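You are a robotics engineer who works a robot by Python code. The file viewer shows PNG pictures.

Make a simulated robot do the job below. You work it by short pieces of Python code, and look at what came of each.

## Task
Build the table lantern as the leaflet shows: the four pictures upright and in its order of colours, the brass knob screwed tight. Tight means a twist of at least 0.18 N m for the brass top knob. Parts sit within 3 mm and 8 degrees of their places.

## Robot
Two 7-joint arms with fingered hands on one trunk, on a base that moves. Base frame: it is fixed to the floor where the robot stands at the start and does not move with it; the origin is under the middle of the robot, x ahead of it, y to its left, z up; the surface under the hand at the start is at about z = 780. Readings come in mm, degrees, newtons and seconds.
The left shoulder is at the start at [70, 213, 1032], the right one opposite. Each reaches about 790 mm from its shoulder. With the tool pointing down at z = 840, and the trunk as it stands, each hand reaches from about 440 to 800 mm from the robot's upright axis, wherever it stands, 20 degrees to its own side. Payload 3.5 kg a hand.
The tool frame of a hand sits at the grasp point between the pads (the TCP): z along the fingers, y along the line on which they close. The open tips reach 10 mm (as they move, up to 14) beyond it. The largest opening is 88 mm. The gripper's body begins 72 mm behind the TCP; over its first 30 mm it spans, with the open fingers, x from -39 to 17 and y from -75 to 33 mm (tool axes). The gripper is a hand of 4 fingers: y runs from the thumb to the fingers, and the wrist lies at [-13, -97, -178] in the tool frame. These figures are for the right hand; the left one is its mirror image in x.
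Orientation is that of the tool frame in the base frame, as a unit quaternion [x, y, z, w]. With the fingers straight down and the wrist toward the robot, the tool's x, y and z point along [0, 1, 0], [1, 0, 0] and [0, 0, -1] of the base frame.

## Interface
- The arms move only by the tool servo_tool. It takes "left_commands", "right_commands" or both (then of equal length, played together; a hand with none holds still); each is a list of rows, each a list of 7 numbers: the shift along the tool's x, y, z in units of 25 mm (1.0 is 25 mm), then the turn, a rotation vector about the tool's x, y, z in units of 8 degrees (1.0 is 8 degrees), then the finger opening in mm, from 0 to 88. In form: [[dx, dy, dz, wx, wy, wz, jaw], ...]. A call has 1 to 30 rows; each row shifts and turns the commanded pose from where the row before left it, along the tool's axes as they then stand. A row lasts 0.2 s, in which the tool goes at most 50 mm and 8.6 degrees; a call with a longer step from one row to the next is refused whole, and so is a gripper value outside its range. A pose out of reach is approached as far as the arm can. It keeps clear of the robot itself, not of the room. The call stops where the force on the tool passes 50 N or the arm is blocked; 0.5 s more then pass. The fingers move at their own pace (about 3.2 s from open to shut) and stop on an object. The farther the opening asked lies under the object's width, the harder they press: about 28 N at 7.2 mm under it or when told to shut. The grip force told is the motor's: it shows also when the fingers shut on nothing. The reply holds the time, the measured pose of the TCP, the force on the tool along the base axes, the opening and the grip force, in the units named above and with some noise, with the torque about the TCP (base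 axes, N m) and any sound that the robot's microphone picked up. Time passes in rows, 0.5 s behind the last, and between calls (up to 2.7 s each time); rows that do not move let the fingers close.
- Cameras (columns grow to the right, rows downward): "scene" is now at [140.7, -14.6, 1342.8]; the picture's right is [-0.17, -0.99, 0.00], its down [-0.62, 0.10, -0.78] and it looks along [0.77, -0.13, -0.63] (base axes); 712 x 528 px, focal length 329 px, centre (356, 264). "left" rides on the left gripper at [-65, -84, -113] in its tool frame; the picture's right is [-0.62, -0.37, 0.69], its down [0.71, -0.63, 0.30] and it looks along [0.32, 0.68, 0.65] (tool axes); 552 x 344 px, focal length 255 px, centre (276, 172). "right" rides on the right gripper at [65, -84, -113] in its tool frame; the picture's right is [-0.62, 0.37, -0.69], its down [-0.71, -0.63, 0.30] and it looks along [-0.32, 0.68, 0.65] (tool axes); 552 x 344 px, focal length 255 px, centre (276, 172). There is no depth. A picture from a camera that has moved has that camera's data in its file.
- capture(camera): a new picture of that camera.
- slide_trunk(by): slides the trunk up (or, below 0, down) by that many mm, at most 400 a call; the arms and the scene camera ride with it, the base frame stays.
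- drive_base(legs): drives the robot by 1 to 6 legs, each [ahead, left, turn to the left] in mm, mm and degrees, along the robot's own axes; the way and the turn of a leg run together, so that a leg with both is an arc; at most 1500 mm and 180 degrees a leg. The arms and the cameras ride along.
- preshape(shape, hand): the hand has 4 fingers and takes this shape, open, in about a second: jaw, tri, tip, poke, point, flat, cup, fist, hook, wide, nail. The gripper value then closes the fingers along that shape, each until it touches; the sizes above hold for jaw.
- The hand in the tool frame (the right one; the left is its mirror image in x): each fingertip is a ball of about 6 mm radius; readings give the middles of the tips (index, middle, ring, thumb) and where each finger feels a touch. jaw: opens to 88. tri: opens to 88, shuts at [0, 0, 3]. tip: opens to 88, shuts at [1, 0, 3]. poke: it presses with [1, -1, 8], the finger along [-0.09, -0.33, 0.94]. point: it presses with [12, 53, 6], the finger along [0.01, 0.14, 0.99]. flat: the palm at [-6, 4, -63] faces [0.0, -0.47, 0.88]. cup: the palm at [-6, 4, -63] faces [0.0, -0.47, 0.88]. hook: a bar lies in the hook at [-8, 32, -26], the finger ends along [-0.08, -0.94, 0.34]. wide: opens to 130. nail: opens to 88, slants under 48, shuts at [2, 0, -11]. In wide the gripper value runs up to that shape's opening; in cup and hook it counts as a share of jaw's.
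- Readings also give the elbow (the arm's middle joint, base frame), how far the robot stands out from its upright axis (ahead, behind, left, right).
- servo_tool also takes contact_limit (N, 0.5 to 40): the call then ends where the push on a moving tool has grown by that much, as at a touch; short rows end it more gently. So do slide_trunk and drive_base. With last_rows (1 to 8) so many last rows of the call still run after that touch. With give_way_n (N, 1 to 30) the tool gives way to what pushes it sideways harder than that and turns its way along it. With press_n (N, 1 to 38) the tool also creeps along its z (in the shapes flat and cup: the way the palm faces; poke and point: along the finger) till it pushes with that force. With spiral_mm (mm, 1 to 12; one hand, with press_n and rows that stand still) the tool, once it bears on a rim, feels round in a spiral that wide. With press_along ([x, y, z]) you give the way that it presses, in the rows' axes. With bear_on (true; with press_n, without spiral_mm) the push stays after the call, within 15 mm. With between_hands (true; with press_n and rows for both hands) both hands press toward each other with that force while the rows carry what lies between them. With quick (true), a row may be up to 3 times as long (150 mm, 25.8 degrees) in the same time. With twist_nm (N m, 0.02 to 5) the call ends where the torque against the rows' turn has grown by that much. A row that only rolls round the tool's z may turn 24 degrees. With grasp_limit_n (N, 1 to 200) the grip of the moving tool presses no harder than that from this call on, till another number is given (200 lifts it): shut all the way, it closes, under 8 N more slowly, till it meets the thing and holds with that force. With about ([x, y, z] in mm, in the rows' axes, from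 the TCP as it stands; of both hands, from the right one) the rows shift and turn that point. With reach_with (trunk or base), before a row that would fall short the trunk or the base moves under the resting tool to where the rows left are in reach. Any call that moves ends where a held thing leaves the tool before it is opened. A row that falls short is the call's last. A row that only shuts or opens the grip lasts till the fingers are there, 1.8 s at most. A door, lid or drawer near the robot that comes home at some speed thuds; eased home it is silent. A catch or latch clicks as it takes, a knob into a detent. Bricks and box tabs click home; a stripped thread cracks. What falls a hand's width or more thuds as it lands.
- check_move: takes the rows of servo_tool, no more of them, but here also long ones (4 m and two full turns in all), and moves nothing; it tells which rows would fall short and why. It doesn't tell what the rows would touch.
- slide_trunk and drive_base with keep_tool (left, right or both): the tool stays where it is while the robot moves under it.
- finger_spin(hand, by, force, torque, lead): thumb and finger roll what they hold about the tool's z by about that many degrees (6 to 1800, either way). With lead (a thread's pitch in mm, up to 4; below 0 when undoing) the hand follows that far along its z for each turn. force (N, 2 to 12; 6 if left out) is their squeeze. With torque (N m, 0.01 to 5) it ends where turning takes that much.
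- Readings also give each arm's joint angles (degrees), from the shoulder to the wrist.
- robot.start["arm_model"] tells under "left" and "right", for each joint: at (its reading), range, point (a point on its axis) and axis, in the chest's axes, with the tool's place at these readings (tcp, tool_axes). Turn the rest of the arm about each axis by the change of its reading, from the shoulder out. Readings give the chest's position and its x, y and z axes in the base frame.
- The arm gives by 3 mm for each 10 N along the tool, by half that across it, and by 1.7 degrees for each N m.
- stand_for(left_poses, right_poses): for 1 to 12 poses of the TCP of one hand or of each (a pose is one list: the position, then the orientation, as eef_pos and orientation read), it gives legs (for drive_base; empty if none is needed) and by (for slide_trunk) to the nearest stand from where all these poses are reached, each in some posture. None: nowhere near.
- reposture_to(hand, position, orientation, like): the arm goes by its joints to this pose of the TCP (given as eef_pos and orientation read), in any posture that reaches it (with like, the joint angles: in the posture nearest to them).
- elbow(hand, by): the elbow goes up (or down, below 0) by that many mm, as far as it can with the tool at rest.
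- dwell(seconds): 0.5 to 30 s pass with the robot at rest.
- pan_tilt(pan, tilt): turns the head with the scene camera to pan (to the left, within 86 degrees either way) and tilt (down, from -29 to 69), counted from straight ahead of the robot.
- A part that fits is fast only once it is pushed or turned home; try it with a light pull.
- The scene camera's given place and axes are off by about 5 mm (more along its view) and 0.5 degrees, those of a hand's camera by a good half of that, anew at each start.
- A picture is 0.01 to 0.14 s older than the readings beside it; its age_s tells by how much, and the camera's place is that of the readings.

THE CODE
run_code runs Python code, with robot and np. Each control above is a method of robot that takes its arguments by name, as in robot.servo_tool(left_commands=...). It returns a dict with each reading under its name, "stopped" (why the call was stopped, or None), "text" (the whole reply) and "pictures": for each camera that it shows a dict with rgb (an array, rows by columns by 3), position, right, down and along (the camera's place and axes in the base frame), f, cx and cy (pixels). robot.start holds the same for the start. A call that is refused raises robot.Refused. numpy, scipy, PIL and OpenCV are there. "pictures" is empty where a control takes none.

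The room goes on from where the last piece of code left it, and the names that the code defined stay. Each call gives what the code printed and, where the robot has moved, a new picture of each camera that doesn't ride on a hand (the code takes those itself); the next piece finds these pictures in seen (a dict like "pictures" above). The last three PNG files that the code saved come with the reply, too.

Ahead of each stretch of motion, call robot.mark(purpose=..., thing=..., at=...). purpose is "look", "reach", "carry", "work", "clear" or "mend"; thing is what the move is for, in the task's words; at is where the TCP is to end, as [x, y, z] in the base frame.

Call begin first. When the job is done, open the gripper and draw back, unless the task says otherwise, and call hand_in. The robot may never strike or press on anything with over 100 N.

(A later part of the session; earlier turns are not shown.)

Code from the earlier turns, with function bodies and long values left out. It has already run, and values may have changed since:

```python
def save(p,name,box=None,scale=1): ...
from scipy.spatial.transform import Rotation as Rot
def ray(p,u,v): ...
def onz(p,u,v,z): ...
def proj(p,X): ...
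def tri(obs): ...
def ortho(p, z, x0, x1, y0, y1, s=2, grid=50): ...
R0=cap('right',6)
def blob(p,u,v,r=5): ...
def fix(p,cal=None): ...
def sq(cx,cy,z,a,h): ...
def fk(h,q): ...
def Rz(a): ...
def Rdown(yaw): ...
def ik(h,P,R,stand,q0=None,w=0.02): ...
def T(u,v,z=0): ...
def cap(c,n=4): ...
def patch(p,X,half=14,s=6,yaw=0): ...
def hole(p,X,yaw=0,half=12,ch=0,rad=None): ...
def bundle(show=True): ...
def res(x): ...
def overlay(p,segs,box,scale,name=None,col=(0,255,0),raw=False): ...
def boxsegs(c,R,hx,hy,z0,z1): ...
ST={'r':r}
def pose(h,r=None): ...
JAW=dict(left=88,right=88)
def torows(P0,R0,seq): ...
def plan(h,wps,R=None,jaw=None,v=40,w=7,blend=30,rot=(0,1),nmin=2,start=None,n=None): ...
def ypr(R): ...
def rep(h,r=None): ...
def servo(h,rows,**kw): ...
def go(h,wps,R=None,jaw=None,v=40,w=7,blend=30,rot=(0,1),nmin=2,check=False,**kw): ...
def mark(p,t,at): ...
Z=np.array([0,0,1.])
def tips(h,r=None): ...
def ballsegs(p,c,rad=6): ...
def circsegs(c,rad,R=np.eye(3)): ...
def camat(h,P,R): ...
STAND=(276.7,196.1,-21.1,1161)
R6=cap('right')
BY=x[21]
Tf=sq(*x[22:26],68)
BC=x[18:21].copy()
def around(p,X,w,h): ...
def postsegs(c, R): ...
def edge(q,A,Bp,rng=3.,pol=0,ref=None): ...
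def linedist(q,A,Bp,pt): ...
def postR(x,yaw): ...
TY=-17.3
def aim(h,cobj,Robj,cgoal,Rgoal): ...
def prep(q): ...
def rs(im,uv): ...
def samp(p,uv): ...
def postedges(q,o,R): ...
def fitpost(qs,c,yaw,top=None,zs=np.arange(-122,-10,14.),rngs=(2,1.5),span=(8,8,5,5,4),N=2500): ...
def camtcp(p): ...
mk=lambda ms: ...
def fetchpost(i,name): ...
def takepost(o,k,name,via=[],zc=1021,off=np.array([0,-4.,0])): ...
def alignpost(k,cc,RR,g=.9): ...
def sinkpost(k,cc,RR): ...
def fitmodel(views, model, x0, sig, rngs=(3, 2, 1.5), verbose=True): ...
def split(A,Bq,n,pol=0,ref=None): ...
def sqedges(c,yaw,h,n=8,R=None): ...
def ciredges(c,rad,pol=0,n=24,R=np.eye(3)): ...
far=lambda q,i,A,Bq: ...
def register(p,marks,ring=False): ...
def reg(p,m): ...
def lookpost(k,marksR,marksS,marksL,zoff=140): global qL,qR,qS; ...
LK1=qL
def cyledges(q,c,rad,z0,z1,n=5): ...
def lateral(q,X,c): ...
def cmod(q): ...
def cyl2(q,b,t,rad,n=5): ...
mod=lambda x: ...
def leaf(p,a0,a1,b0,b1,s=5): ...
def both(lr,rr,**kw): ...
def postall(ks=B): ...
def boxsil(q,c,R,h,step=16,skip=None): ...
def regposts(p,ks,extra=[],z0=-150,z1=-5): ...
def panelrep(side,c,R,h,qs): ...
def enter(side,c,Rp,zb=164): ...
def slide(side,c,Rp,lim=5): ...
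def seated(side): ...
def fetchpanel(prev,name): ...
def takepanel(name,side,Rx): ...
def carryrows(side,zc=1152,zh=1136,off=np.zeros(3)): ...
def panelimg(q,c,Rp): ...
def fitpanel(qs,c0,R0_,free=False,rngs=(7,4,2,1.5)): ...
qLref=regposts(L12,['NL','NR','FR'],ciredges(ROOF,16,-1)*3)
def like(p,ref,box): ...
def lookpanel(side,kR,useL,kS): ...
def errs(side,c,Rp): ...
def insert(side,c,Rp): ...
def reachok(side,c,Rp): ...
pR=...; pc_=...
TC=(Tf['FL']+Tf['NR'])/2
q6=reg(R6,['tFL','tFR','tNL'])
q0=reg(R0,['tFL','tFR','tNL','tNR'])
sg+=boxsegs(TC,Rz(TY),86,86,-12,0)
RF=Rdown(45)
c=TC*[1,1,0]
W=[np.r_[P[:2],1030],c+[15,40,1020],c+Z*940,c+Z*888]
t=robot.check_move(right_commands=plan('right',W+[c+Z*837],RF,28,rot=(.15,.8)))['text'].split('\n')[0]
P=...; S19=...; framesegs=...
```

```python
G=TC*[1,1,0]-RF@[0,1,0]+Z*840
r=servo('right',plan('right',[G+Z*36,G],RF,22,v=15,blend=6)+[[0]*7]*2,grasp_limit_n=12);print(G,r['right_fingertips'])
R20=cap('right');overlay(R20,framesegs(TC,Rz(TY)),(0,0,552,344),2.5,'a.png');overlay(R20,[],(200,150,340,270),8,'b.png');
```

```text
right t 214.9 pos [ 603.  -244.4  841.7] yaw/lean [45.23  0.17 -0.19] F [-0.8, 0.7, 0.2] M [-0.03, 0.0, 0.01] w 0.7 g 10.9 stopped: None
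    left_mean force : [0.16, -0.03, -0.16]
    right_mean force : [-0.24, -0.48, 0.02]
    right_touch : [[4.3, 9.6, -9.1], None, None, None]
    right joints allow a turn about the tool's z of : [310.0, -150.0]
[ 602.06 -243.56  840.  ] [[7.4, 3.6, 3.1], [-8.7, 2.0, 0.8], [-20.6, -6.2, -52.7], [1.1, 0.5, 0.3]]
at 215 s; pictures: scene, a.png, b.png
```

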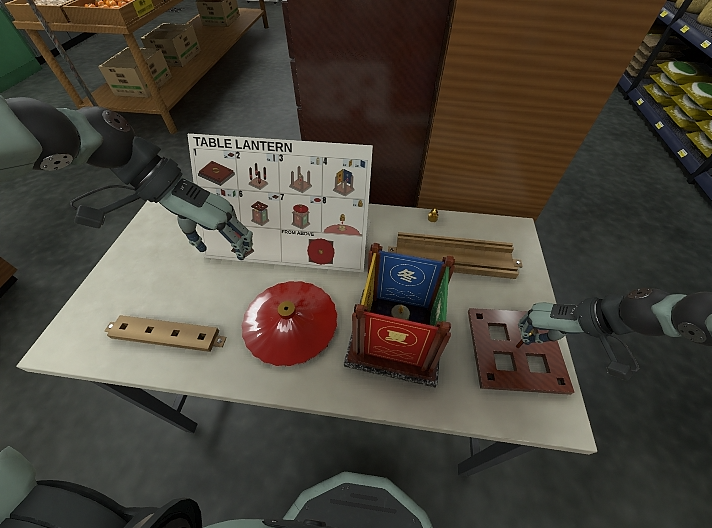

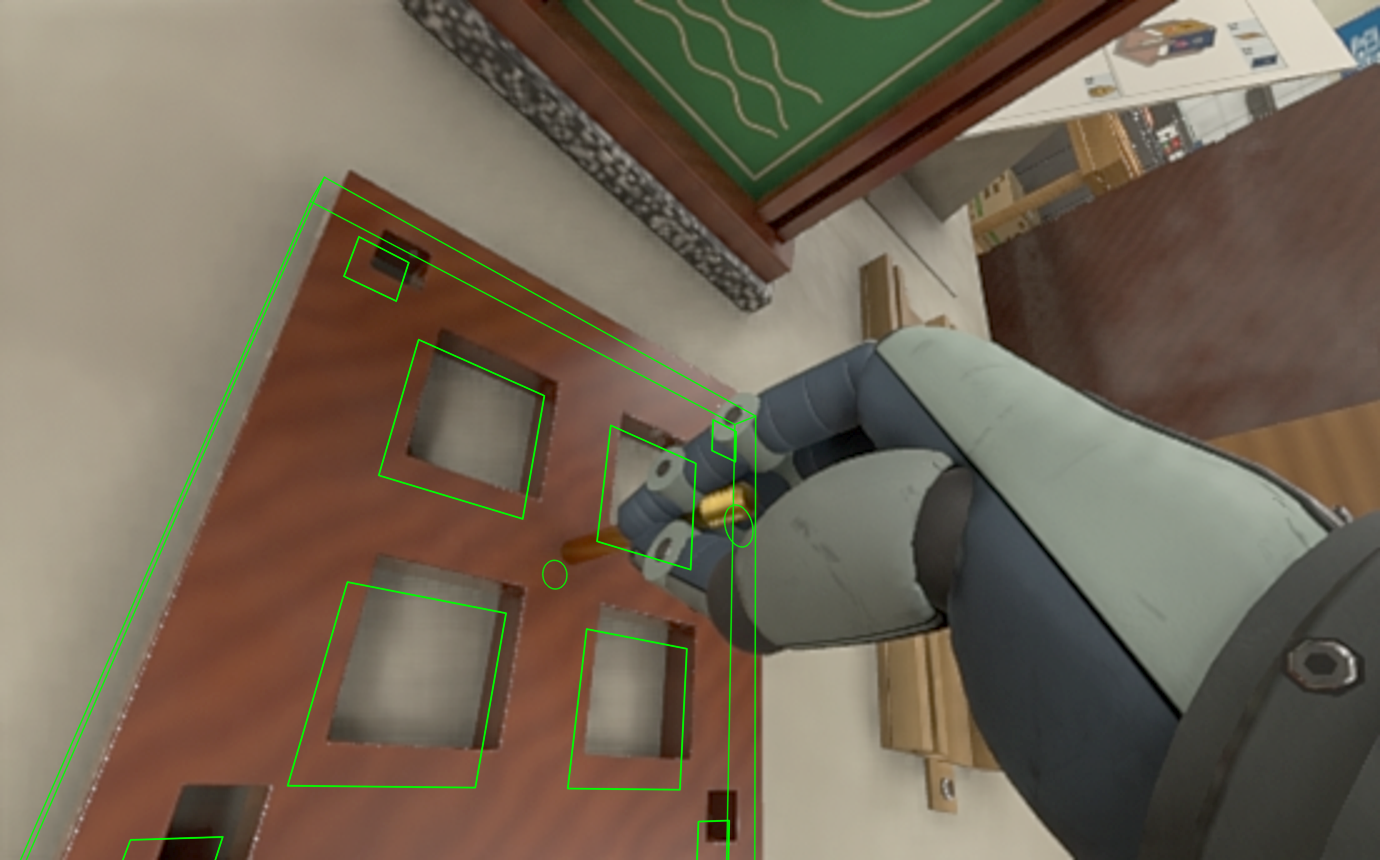

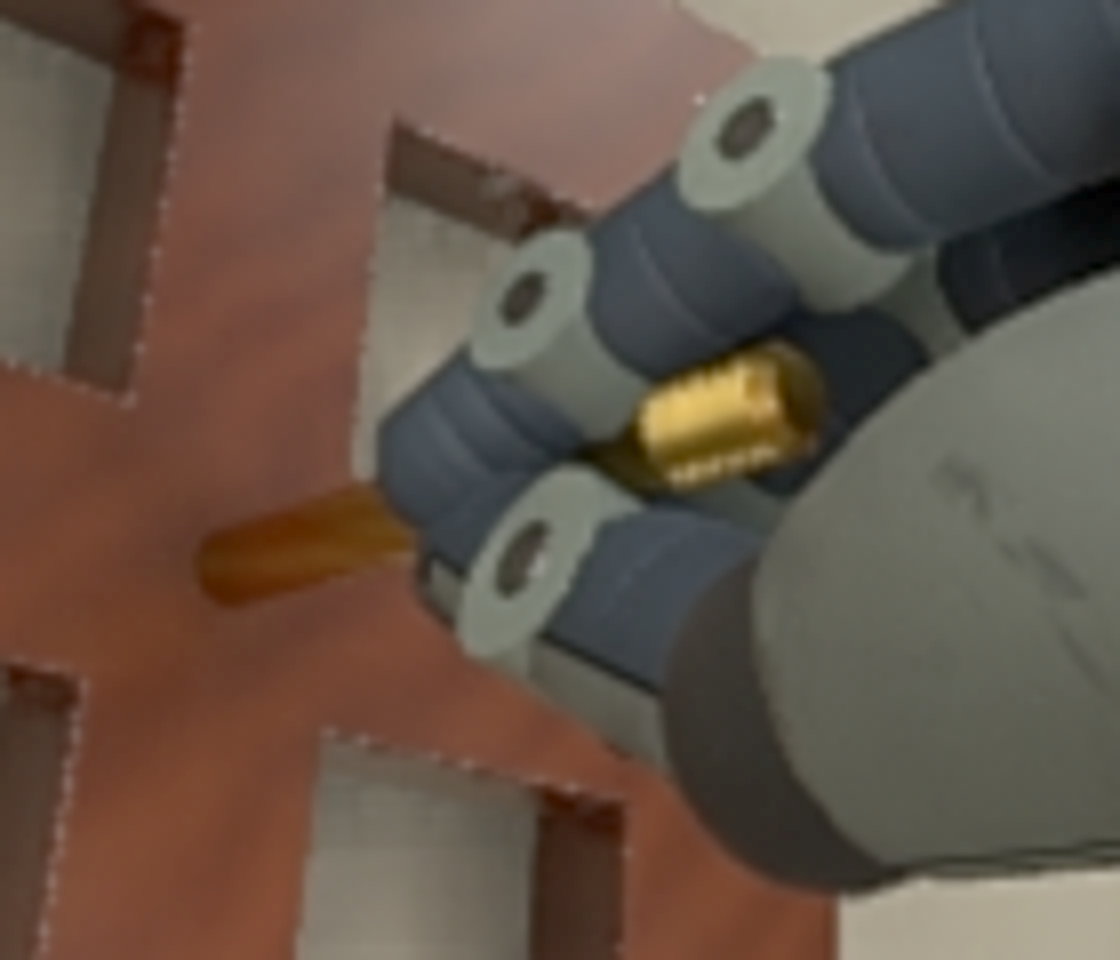

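```python
P,R=pose('right');mark('mend','top frame',P+R@[0,10,0]+Z*4)
r=servo('right',[[0,0,0,0,0,0,44]]+plan('right',[P+Z*22,P+R@[-2,9,0]+Z*44],R,44,v=15,blend=8))
r=robot.preshape(shape='tip',hand='right');ST['r']=r;JAW['right']=88;print(r['right_fingertips'])
R21,S21=cap('right'),cap('scene');P,R=pose('right');print(camtcp(R21)-P)
def frameedges(c,Rf,outer=True):
    E=sqedges(c,0,87,8,Rf) if outer else []
    for a in (1,-1):
        for b in (1,-1): E+=sqedges(c+Rf@[a*33,b*33,0],0,20,2,Rf)
    return E
c0=TC+R@[-1,10,0]*[1,1,0];T0=sq(*c0,TY,68)
hs_={k:onz(fix(R21),*hole(R21,T0[k],TY,13)[0],TC[2]) for k in ['NL','FR']}
hs2={k:onz(fix(S21),*hole(S21,T0[k],TY,13)[0],TC[2]) for k in ['NL','FL','NR']}
print({k:hs_[k]-T0[k] for k in hs_},{k:hs2[k]-T0[k] for k in hs2})
c1=(hs_['NL']+hs_['FR'])/2;d=hs_['FR']-hs_['NL'];y1=np.degrees(np.arctan2(d[1],d[0]))+45;print(c1,y1)
overlay(R21,framesegs(c1,Rz(y1)),(0,0,552,344),2.5,'a.png');
```

```text
right t 217.6 pos [ 610.1 -238.7  882.7] yaw/lean [45.23  0.12 -0.3 ] F [0.1, 0.2, -2.2] M [-0.06, 0.01, -0.01] w 43.6 g 0.0 stopped: None
    right_touch : [[4.1, 30.1, -0.8], [-3.9, 30.8, 0.6], None, None]
    right joints allow a turn about the tool's z of : [310.0, -150.0]
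[[1.1, 48.4, 2.5], [-7.0, -3.1, -36.5], [-21.3, -6.0, -47.1], [-0.3, -50.2, 1.2]]
[-0.96  1.47 -0.44]
{'NL': array([19.43, -8.11,  0.  ]), 'FR': array([-1.02,  6.05,  0.  ])} {'NL': array([ 8.54, -6.17,  0.  ]), 'FL': array([  5.75, -22.67,   0.  ]), 'NR': array([17.82, 28.57,  0.  ])}
[ 619.72 -237.49  795.43] -21.172467227685857
at 223 s; pictures: scene, a.png
```

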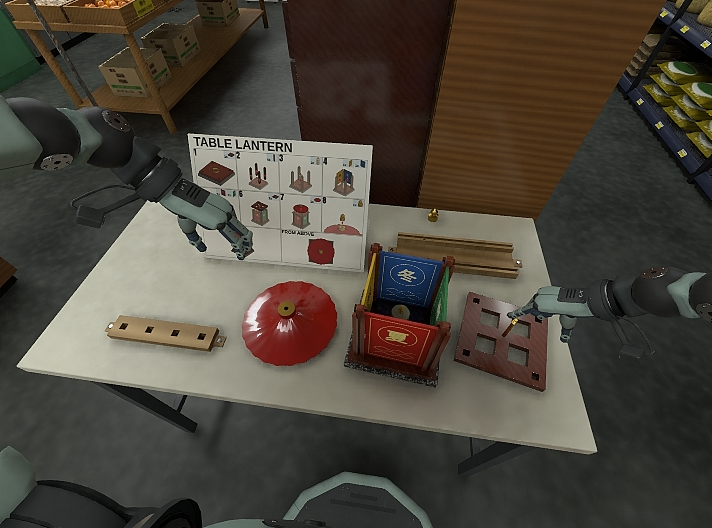

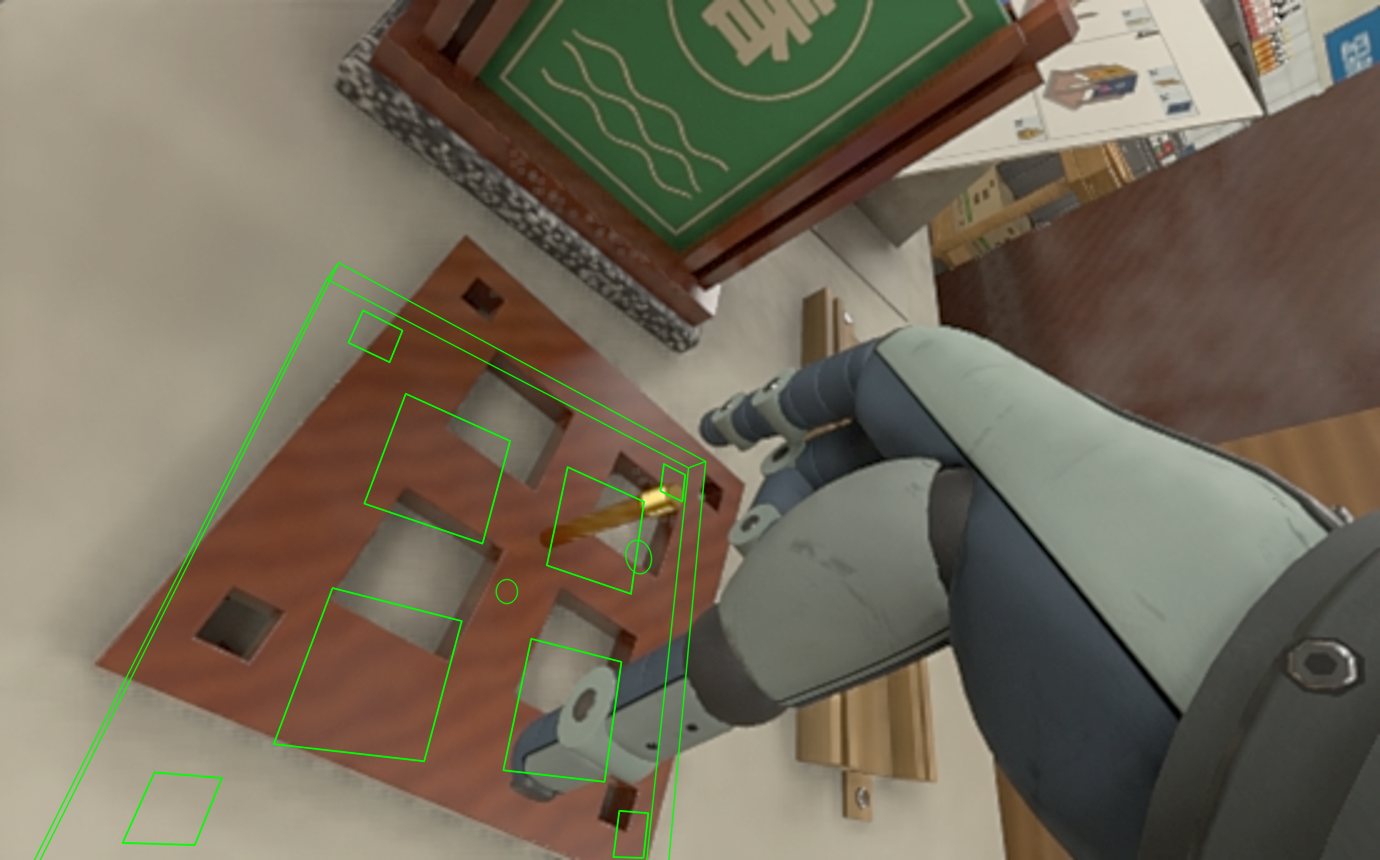

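```python
print(r['text'].split('head pan')[1]);rep('right')
q21=fix(R21)
hh={k:onz(q21,u/2.5,v/2.5,TC[2]) for k,(u,v) in dict(NL=(482,297),NR=(238,624),FR=(619,805)).items()}
c1=(hh['NL']+hh['FR'])/2;d=hh['FR']-hh['NL'];y1=np.degrees(np.arctan2(d[1],d[0]))+45;print(c1,y1,np.linalg.norm(d))
qS19=reg(S19,['tNL','tFL','tNR']);qs21=like(S21,qS19,(100,130,370,380))
x=fitmodel([(q21,None),(qs21,None)],lambda x:frameedges(np.r_[x[:2],TC[2]],Rz(x[2])),[*c1[:2],y1],[3,3,3])
TC2=np.r_[x[:2],TC[2]];TY2=x[2]
overlay(R21,framesegs(TC2,Rz(TY2))+postall(['NR','FR']),(0,0,552,344),2.5,'a.png');overlay(qs21,framesegs(TC2,Rz(TY2))+postall(),(330,220,580,400),5,'b.png',raw=True);
```

```text
, tilt: [8.0, 51.9]
right t 218.8 pos [ 610.9 -239.1  884.8] yaw/lean [45.23  0.17 -0.19] F [0.5, -0.4, -0.9] M [-0.02, -0.01, 0.01] w 81.8 g 0.1 stopped: None
[ 637.91 -220.13  795.43] -34.849949385616995 192.64057714680806
 reg scene [ 0.05  0.07 -0.23 -0.02  0.03  0.01] res [-0.06 -0.06 -0.01  0.02  0.08  0.05]
 shift scene [-0.11 -0.33]
 fit [ 637.82 -220.76  -34.96] n 120 med px 0.23 sd [0.07 0.08 0.07]
at 223 s; pictures: a.png, b.png
```

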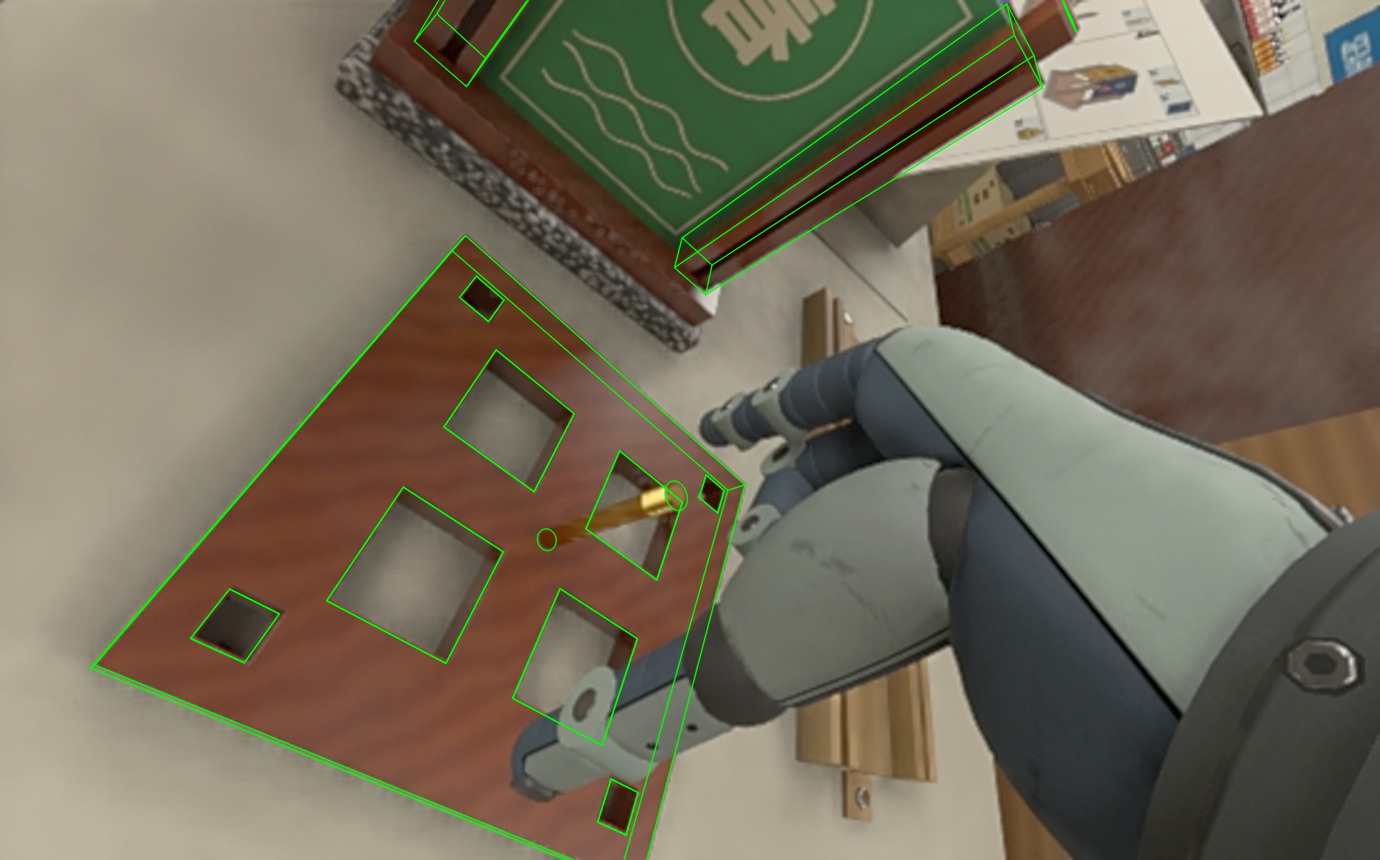

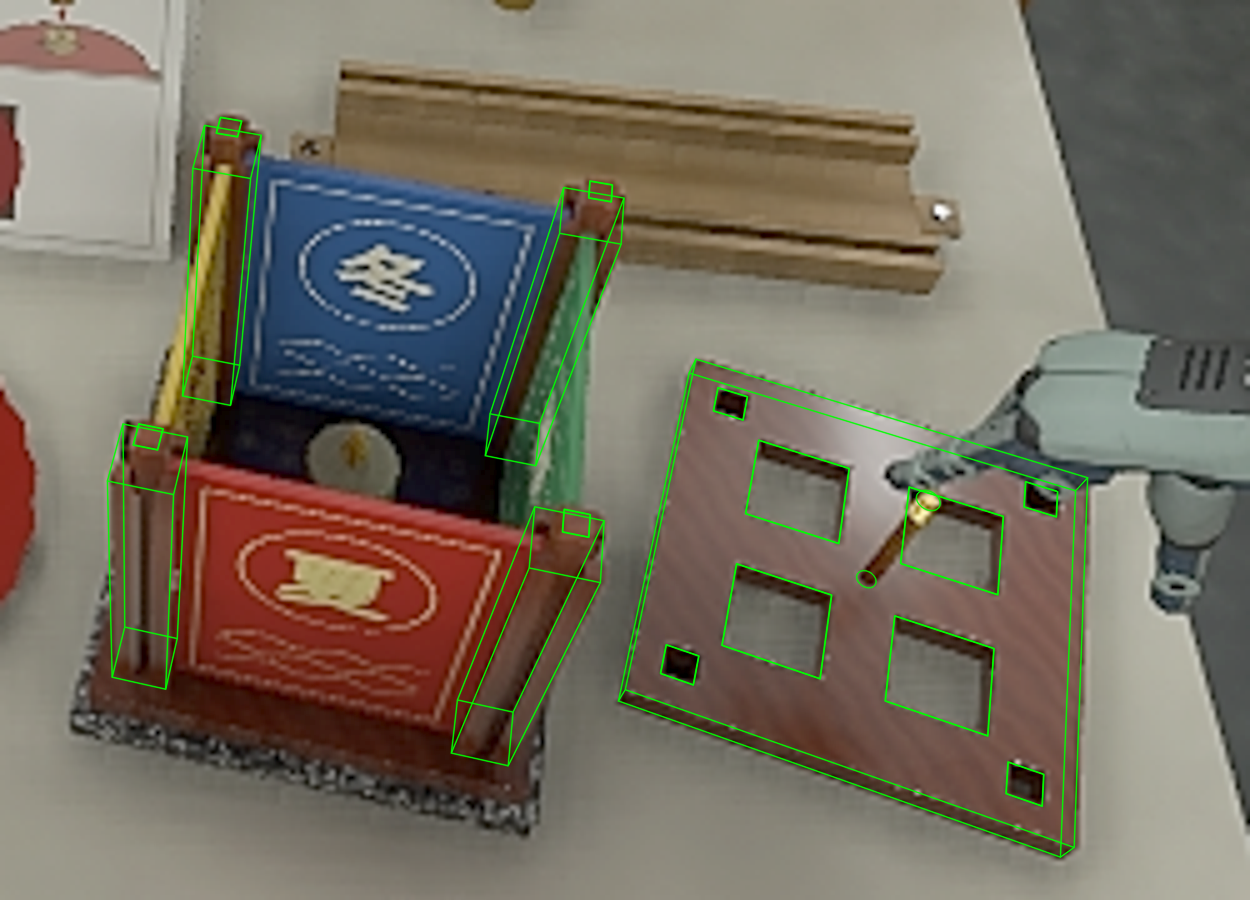

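```python
def own(p,r=None):
    h=p['cam'];P,R=pose(h,r);q=dict(p);q.pop('raw',None);q.update(camat(h,P,R));return fix(q)
P,R=pose('right');o_,d_=ray(own(R21),748/2.5,525/2.5);o_=R.T@(o_-P);d_=R.T@d_;print('middle DIP in tool',o_+d_*(-1-o_[0])/d_[0])
G=TC2*[1,1,0]-RF@[.7,0,0]+Z*849-(camtcp(R21)-P)*[.5,.5,0]
mark('reach','top frame',G)
rows=plan('right',[G+Z*35,G],RF,26,blend=10,n=10)
r=servo('right',rows);print(G,r['right_fingertips'])
R22,S22=cap('right'),cap('scene');P,R=pose('right');q=own(R22)
x=fitmodel([(q,None)],lambda x:frameedges(x[:3],Rz(x[3])),[*TC2,TY2],[3,3,2,1]);print('rod in tool',R.T@(x[:3]+Z*50-P))
s2=sum([ballsegs(R22,c) for c in tips('right')[[0,3]]],[])
overlay(q,framesegs(x[:3],Rz(x[3]))+s2,(170,140,350,280),7,'a.png',raw=True);save(S22,'b.png',(470,280,590,370),9)
```

```text
middle DIP in tool [ -1.     0.5  -27.03]
right t 225.3 pos [ 639.  -222.8  848.3] yaw/lean [44.72  0.    0.  ] F [0.0, -0.2, 0.3] M [-0.02, 0.01, 0.02] w 24.7 g 0.1 stopped: None
    right joints allow a turn about the tool's z of : [280.0, -150.0]
[ 638.79 -221.99  849.  ] [[-0.6, 18.7, 3.3], [-7.0, -2.9, -39.2], [-21.3, -6.0, -45.9], [-0.2, -20.4, 3.0]]
 fit [ 639.1  -222.48  794.78  -34.87] n 47 med px 0.16 sd [0.15 0.12 0.19 0.1 ]
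rod in tool [0.16 0.29 3.52]
at 225 s; pictures: scene, a.png, b.png
```

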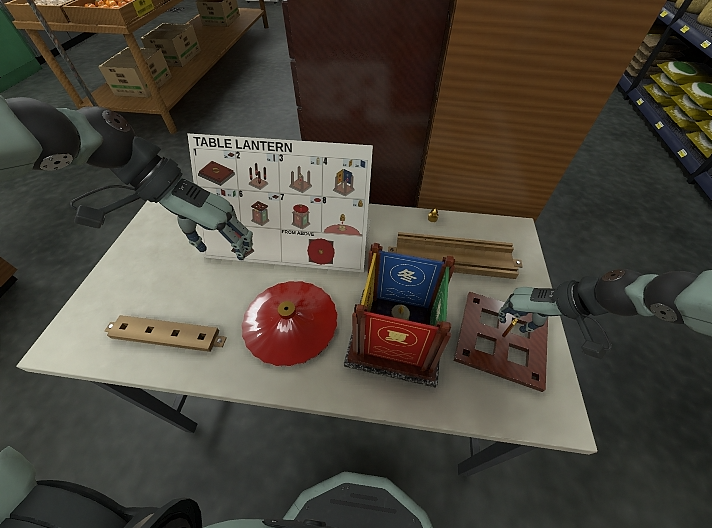

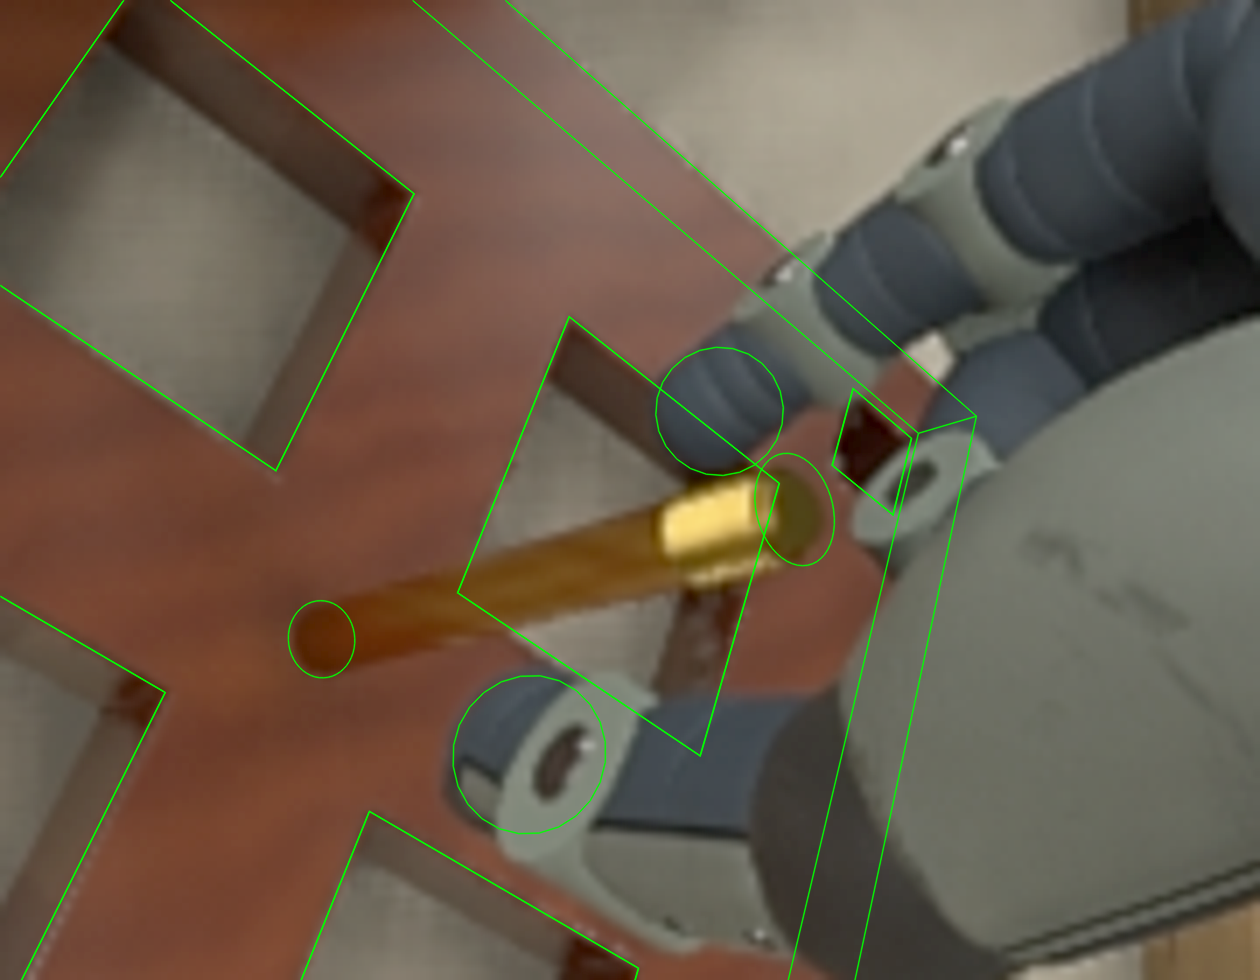

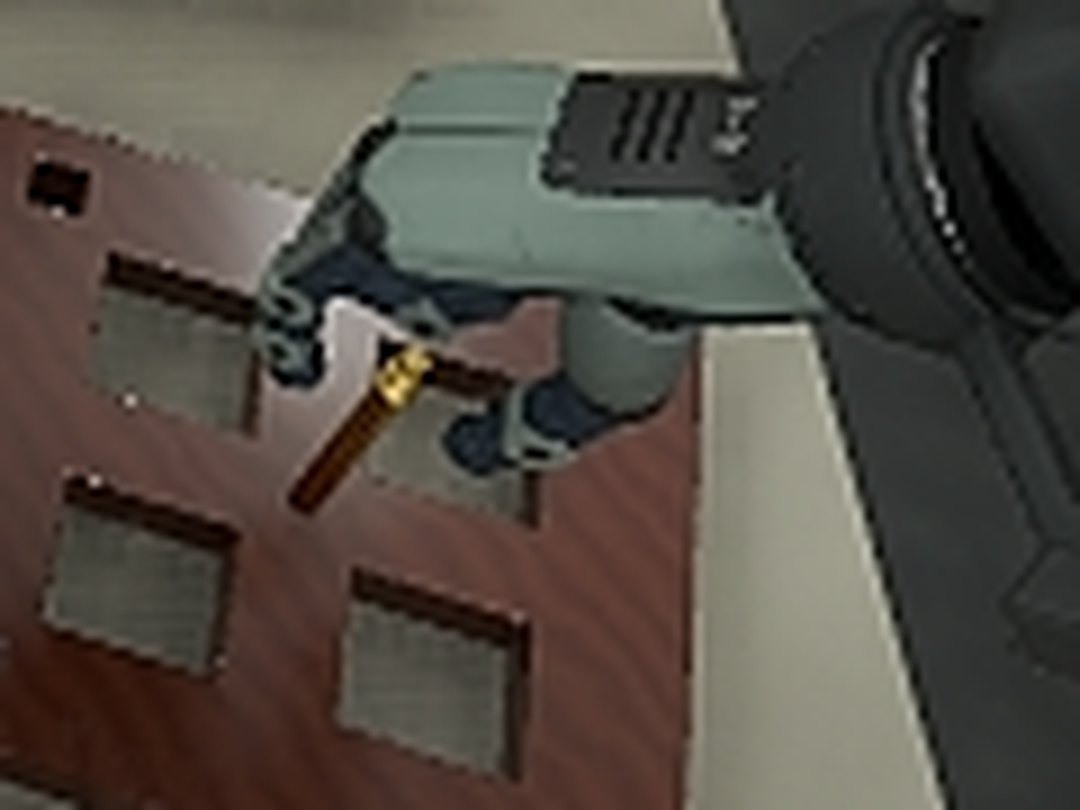

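```python
r=servo('right',[[0]*7]*3,grasp_limit_n=11);print(r['right_fingertips'])
tc=r.get('right_touch')
if tc and tc[0] and tc[3] and abs(tc[0][0]-tc[3][0])<4 and r['right_width']>1.5:
    mark('carry','top frame',BC+Z*225)
    r=servo('right',[[0,0,-d/25,0,0,0,0] for d in (2,3,3)]+[[0]*7]*2);print(r['right_fingertips'])
R23=cap('right');P,R=pose('right');q=own(R23)
def fitframe(qs,c0,Rf0,rngs=(5,3,2,1.5),sig=[3,3,3,2,2,4]):
    st=lambda x:(c0+x[:3],Rot.from_rotvec(np.radians(x[3:])).as_matrix()@Rf0)
    return st(fitmodel([(q,None) for q in qs],lambda x:frameedges(*st(x)),np.zeros(6),sig,rngs=rngs))
fc,fR=fitframe([q],P+R@[0,0,53.5],Rz(TY2));print('in tool',R.T@(fc-P),Rot.from_matrix(fR).as_euler('zyx',degrees=True))
overlay(q,framesegs(fc,fR),(0,0,552,344),2.5,'a.png',raw=True);overlay(q,[],(170,140,350,280),6,'b.png',raw=True);
```

```text
right t 227.4 pos [ 638.8 -222.8  848.5] yaw/lean [44.72  0.02 -0.26] F [0.7, 1.1, 0.3] M [-0.03, 0.01, -0.01] w 0.0 g 10.7 stopped: None
    left_mean force : [-0.15, 0.08, 0.12]
    right_mean force : [-0.1, 0.05, 0.22]
    right_touch : [[-3.1, 5.7, -9.7], None, None, None]
    right joints allow a turn about the tool's z of : [280.0, -150.0]
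[[1.4, -0.7, 2.3], [-7.1, -2.9, -47.6], [-20.7, -5.9, -52.8], [-5.0, -6.4, 1.8]]
 fit [ 3.82  1.31 -1.39  0.46 -0.06  1.27] n 28 med px 0.09 sd [0.45 0.13 0.84 0.44 0.29 0.22]
in tool [-1.75  3.64 54.88] [-33.69  -0.05   0.46]
at 227 s; pictures: scene, a.png, b.png
```

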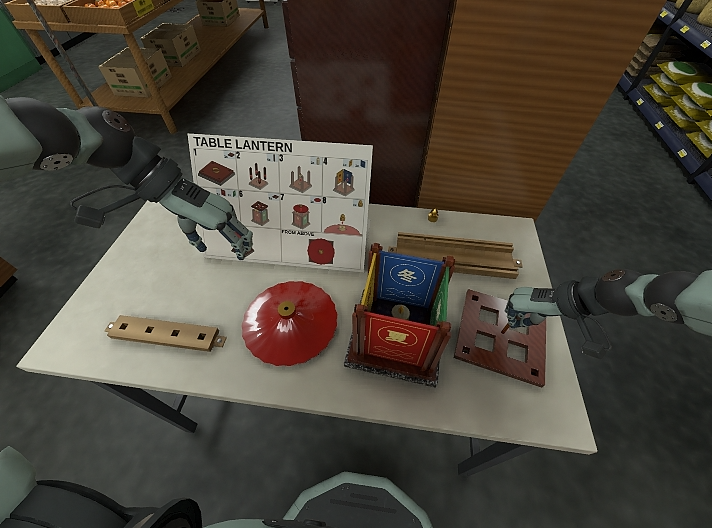

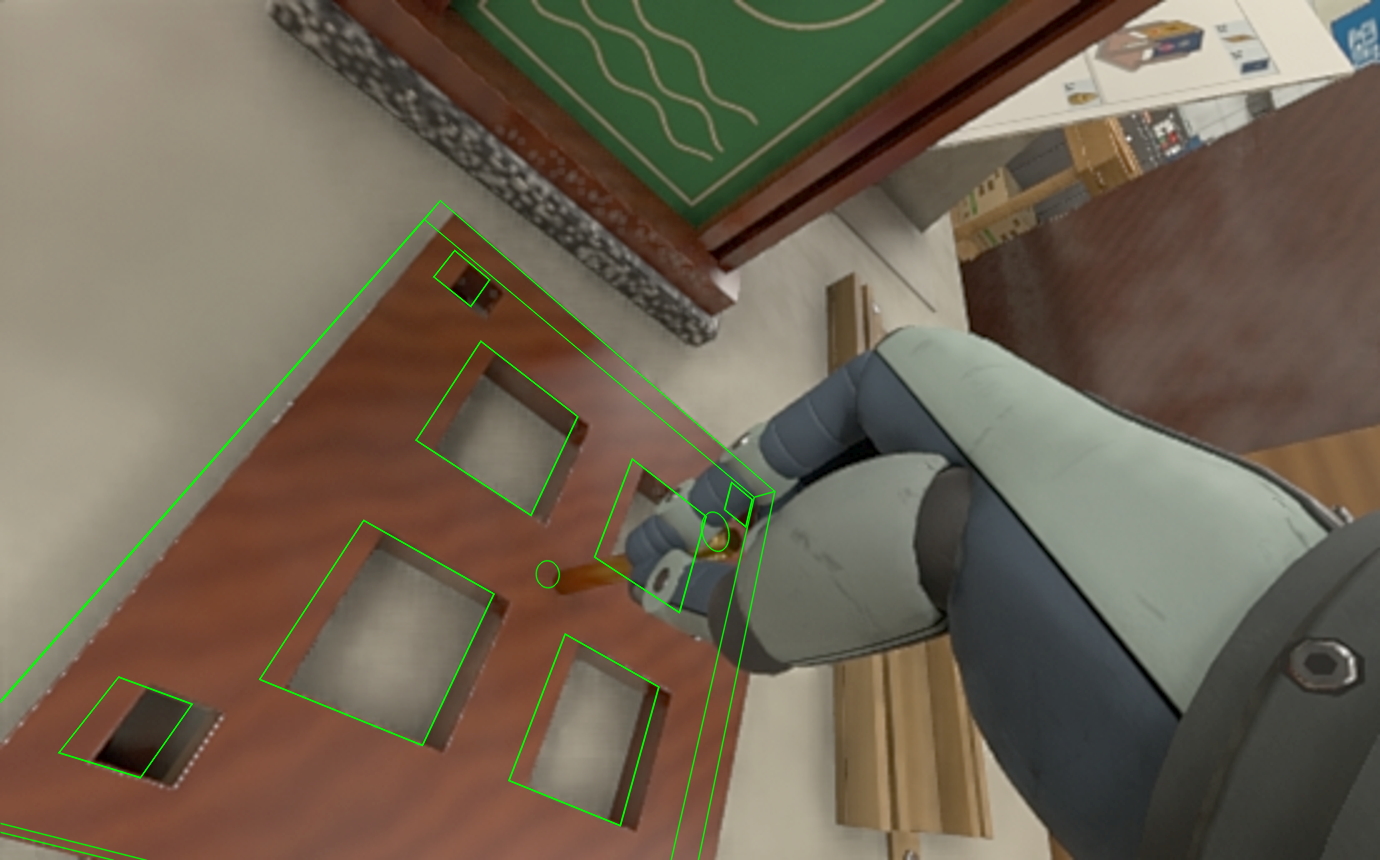

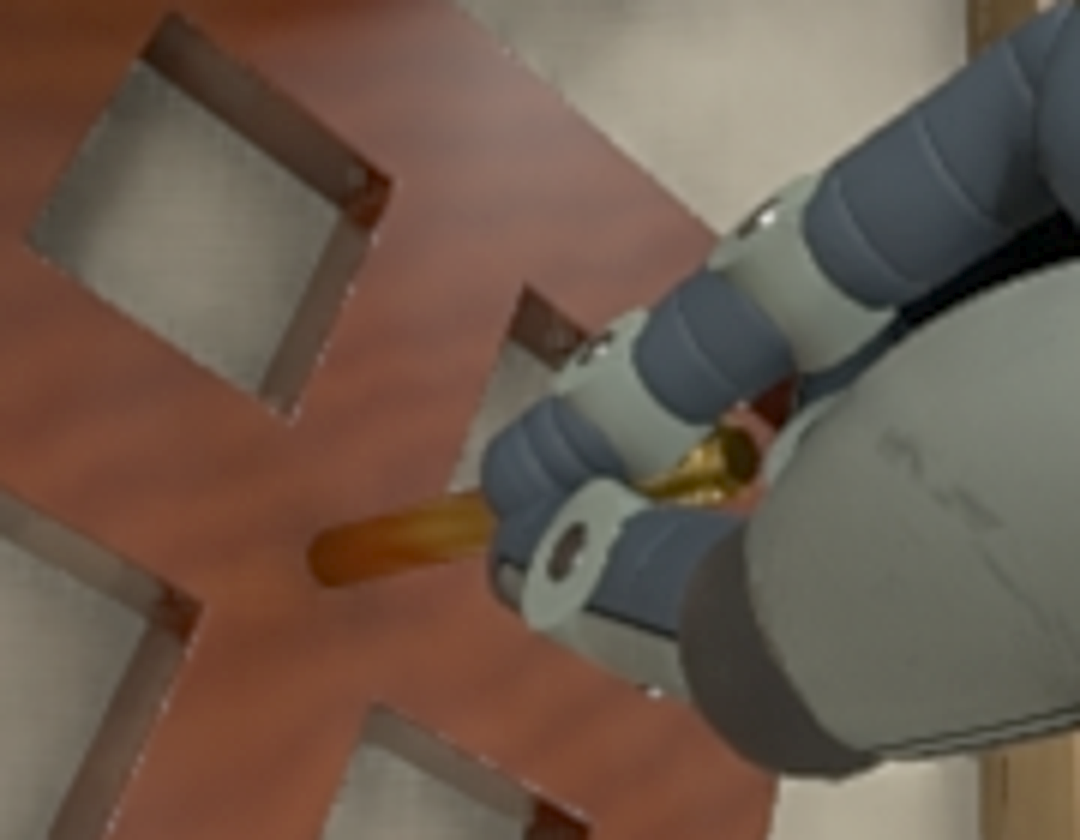

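```python
hh={k:onz(q,u/2.5,v/2.5,795) for k,(u,v) in dict(NL=(477,289),NR=(158,736)).items()};cr=onz(q,170+337/6,140+556/6,795)
d=hh['NL']-hh['NR'];y1=np.degrees(np.arctan2(d[1],d[0]))-90
x=fitmodel([(q,None)],lambda x:frameedges(x[:3],Rz(x[3])),[*cr,y1],[3,3,1,2]);TC2=x[:3].copy();TY2=x[3];print('rod in tool',R.T@(TC2-P))
def Rlean(yaw,b): return Rdown(yaw)@Rot.from_euler('y',b,degrees=True).as_matrix()
RG=Rlean(TY2+45,26);print('up in tool',RG.T@Z,'wrist',RG@[-13,-97,-178])
tipc=TC2-Z*5.5;G=tipc-RG@[0,-.7,3];print(G)
seq1=plan('right',[np.r_[G[:2],853]],RG,62,w=8)
RG2=Rlean(BY+45,26)
rows=seq1+plan('right',[G],RG,62,start=(np.r_[G[:2],853],RG))+plan('right',[G+Z*235,np.r_[BC[:2],G[2]+235],np.r_[BC[:2],G[2]+188]],RG2,0,start=(G,RG))
print(len(rows),robot.check_move(right_commands=rows)['text'])
print(ik('right',G,RG,STAND)[0].round(),ik('right',np.r_[BC[:2],1000],RG2,STAND)[0].round(),ST['r']['right_joint angles'])
```

```text
fit [ 646.64 -224.87  794.76  -33.79] n 48 med px 0.12 sd [0.15 0.16 0.19 0.08]
rod in tool [-6.81  4.27 53.75]
up in tool [ 0.44  0.   -0.9 ] wrist [ -77.71 -106.86  154.29]
[ 647.58 -226.03  791.95]
25 every row is in reach
right fingertips at the last pose, as now bent (base frame): [[696.0, 2.0, 980.0], [704.0, -27.0, 1021.0], [705.0, -42.0, 1019.0], [694.0, -4.0, 978.0]]
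[102.  39.   8.  79. -31. -24. -47.] [139.  16.  18. 110. -17. -14. -24.] [118.6, 47.8, 20.9, 96.4, 3.9, -24.5, -99.9]
at 227 s; pictures: scene
```

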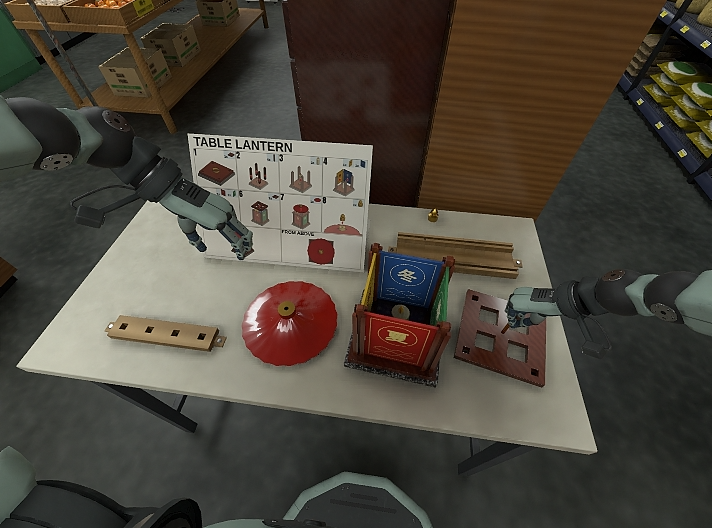

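```python
mark('mend','top frame',G)
r=servo('right',[[0,0,0,0,0,0,40]]);print(r['right_fingertips'])
if r.get('right_touch') is None:
    P,R=pose('right');A=np.r_[G[:2],850]
    rows=plan('right',[A],RG,62,w=8)+plan('right',[np.r_[G[:2],820]],RG,62,start=(A,RG),v=12)
    r=servo('right',rows);print(r['right_fingertips'])
R24,S24=cap('right'),cap('scene');P,R=pose('right');q=own(R24)
x=fitmodel([(q,None)],lambda x:frameedges(x[:3],Rz(x[3])),[*TC2,TY2],[3,3,1,2],rngs=(6,4,2,1.5));print('centre - TCP',Rdown(TY2+45).T@(x[:3]-P))
overlay(q,framesegs(x[:3],Rz(x[3])),(0,0,552,344),2.5,'a.png',raw=True);save(S24,'b.png',(440,270,620,420),6)
```

```text
right t 228.8 pos [ 638.9 -222.9  848.5] yaw/lean [44.72  0.02 -0.26] F [0.1, 0.0, -0.8] M [0.02, 0.02, -0.02] w 39.8 g 0.1 stopped: None
    left_mean force : [-0.23, -0.22, 0.14]
    right_mean force : [-0.28, 0.23, 0.05]
    right joints allow a turn about the tool's z of : [280.0, -150.0]
[[-0.1, 26.9, 3.9], [-6.7, -3.4, -39.6], [-21.0, -6.0, -46.3], [0.0, -26.9, 2.2]]
right t 231.5 pos [ 647.3 -224.9  820.9] yaw/lean [11.66 -5.08 24.86] F [0.4, 0.4, -0.5] M [-0.04, 0.01, 0.0] w 62.1 g 0.0 stopped: None
    right joints allow a turn about the tool's z of : [140.0, -70.0]
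[[0.8, 36.9, 3.1], [-6.7, -3.4, -39.6], [-21.0, -6.0, -46.3], [0.9, -38.2, 1.6]]
 fit [ 647.08 -224.68  795.15  -33.91] n 41 med px 0.12 sd [0.14 0.15 0.2  0.1 ]
centre - TCP [ 0.26 -0.17 25.75]
at 232 s; pictures: scene, a.png, b.png
```

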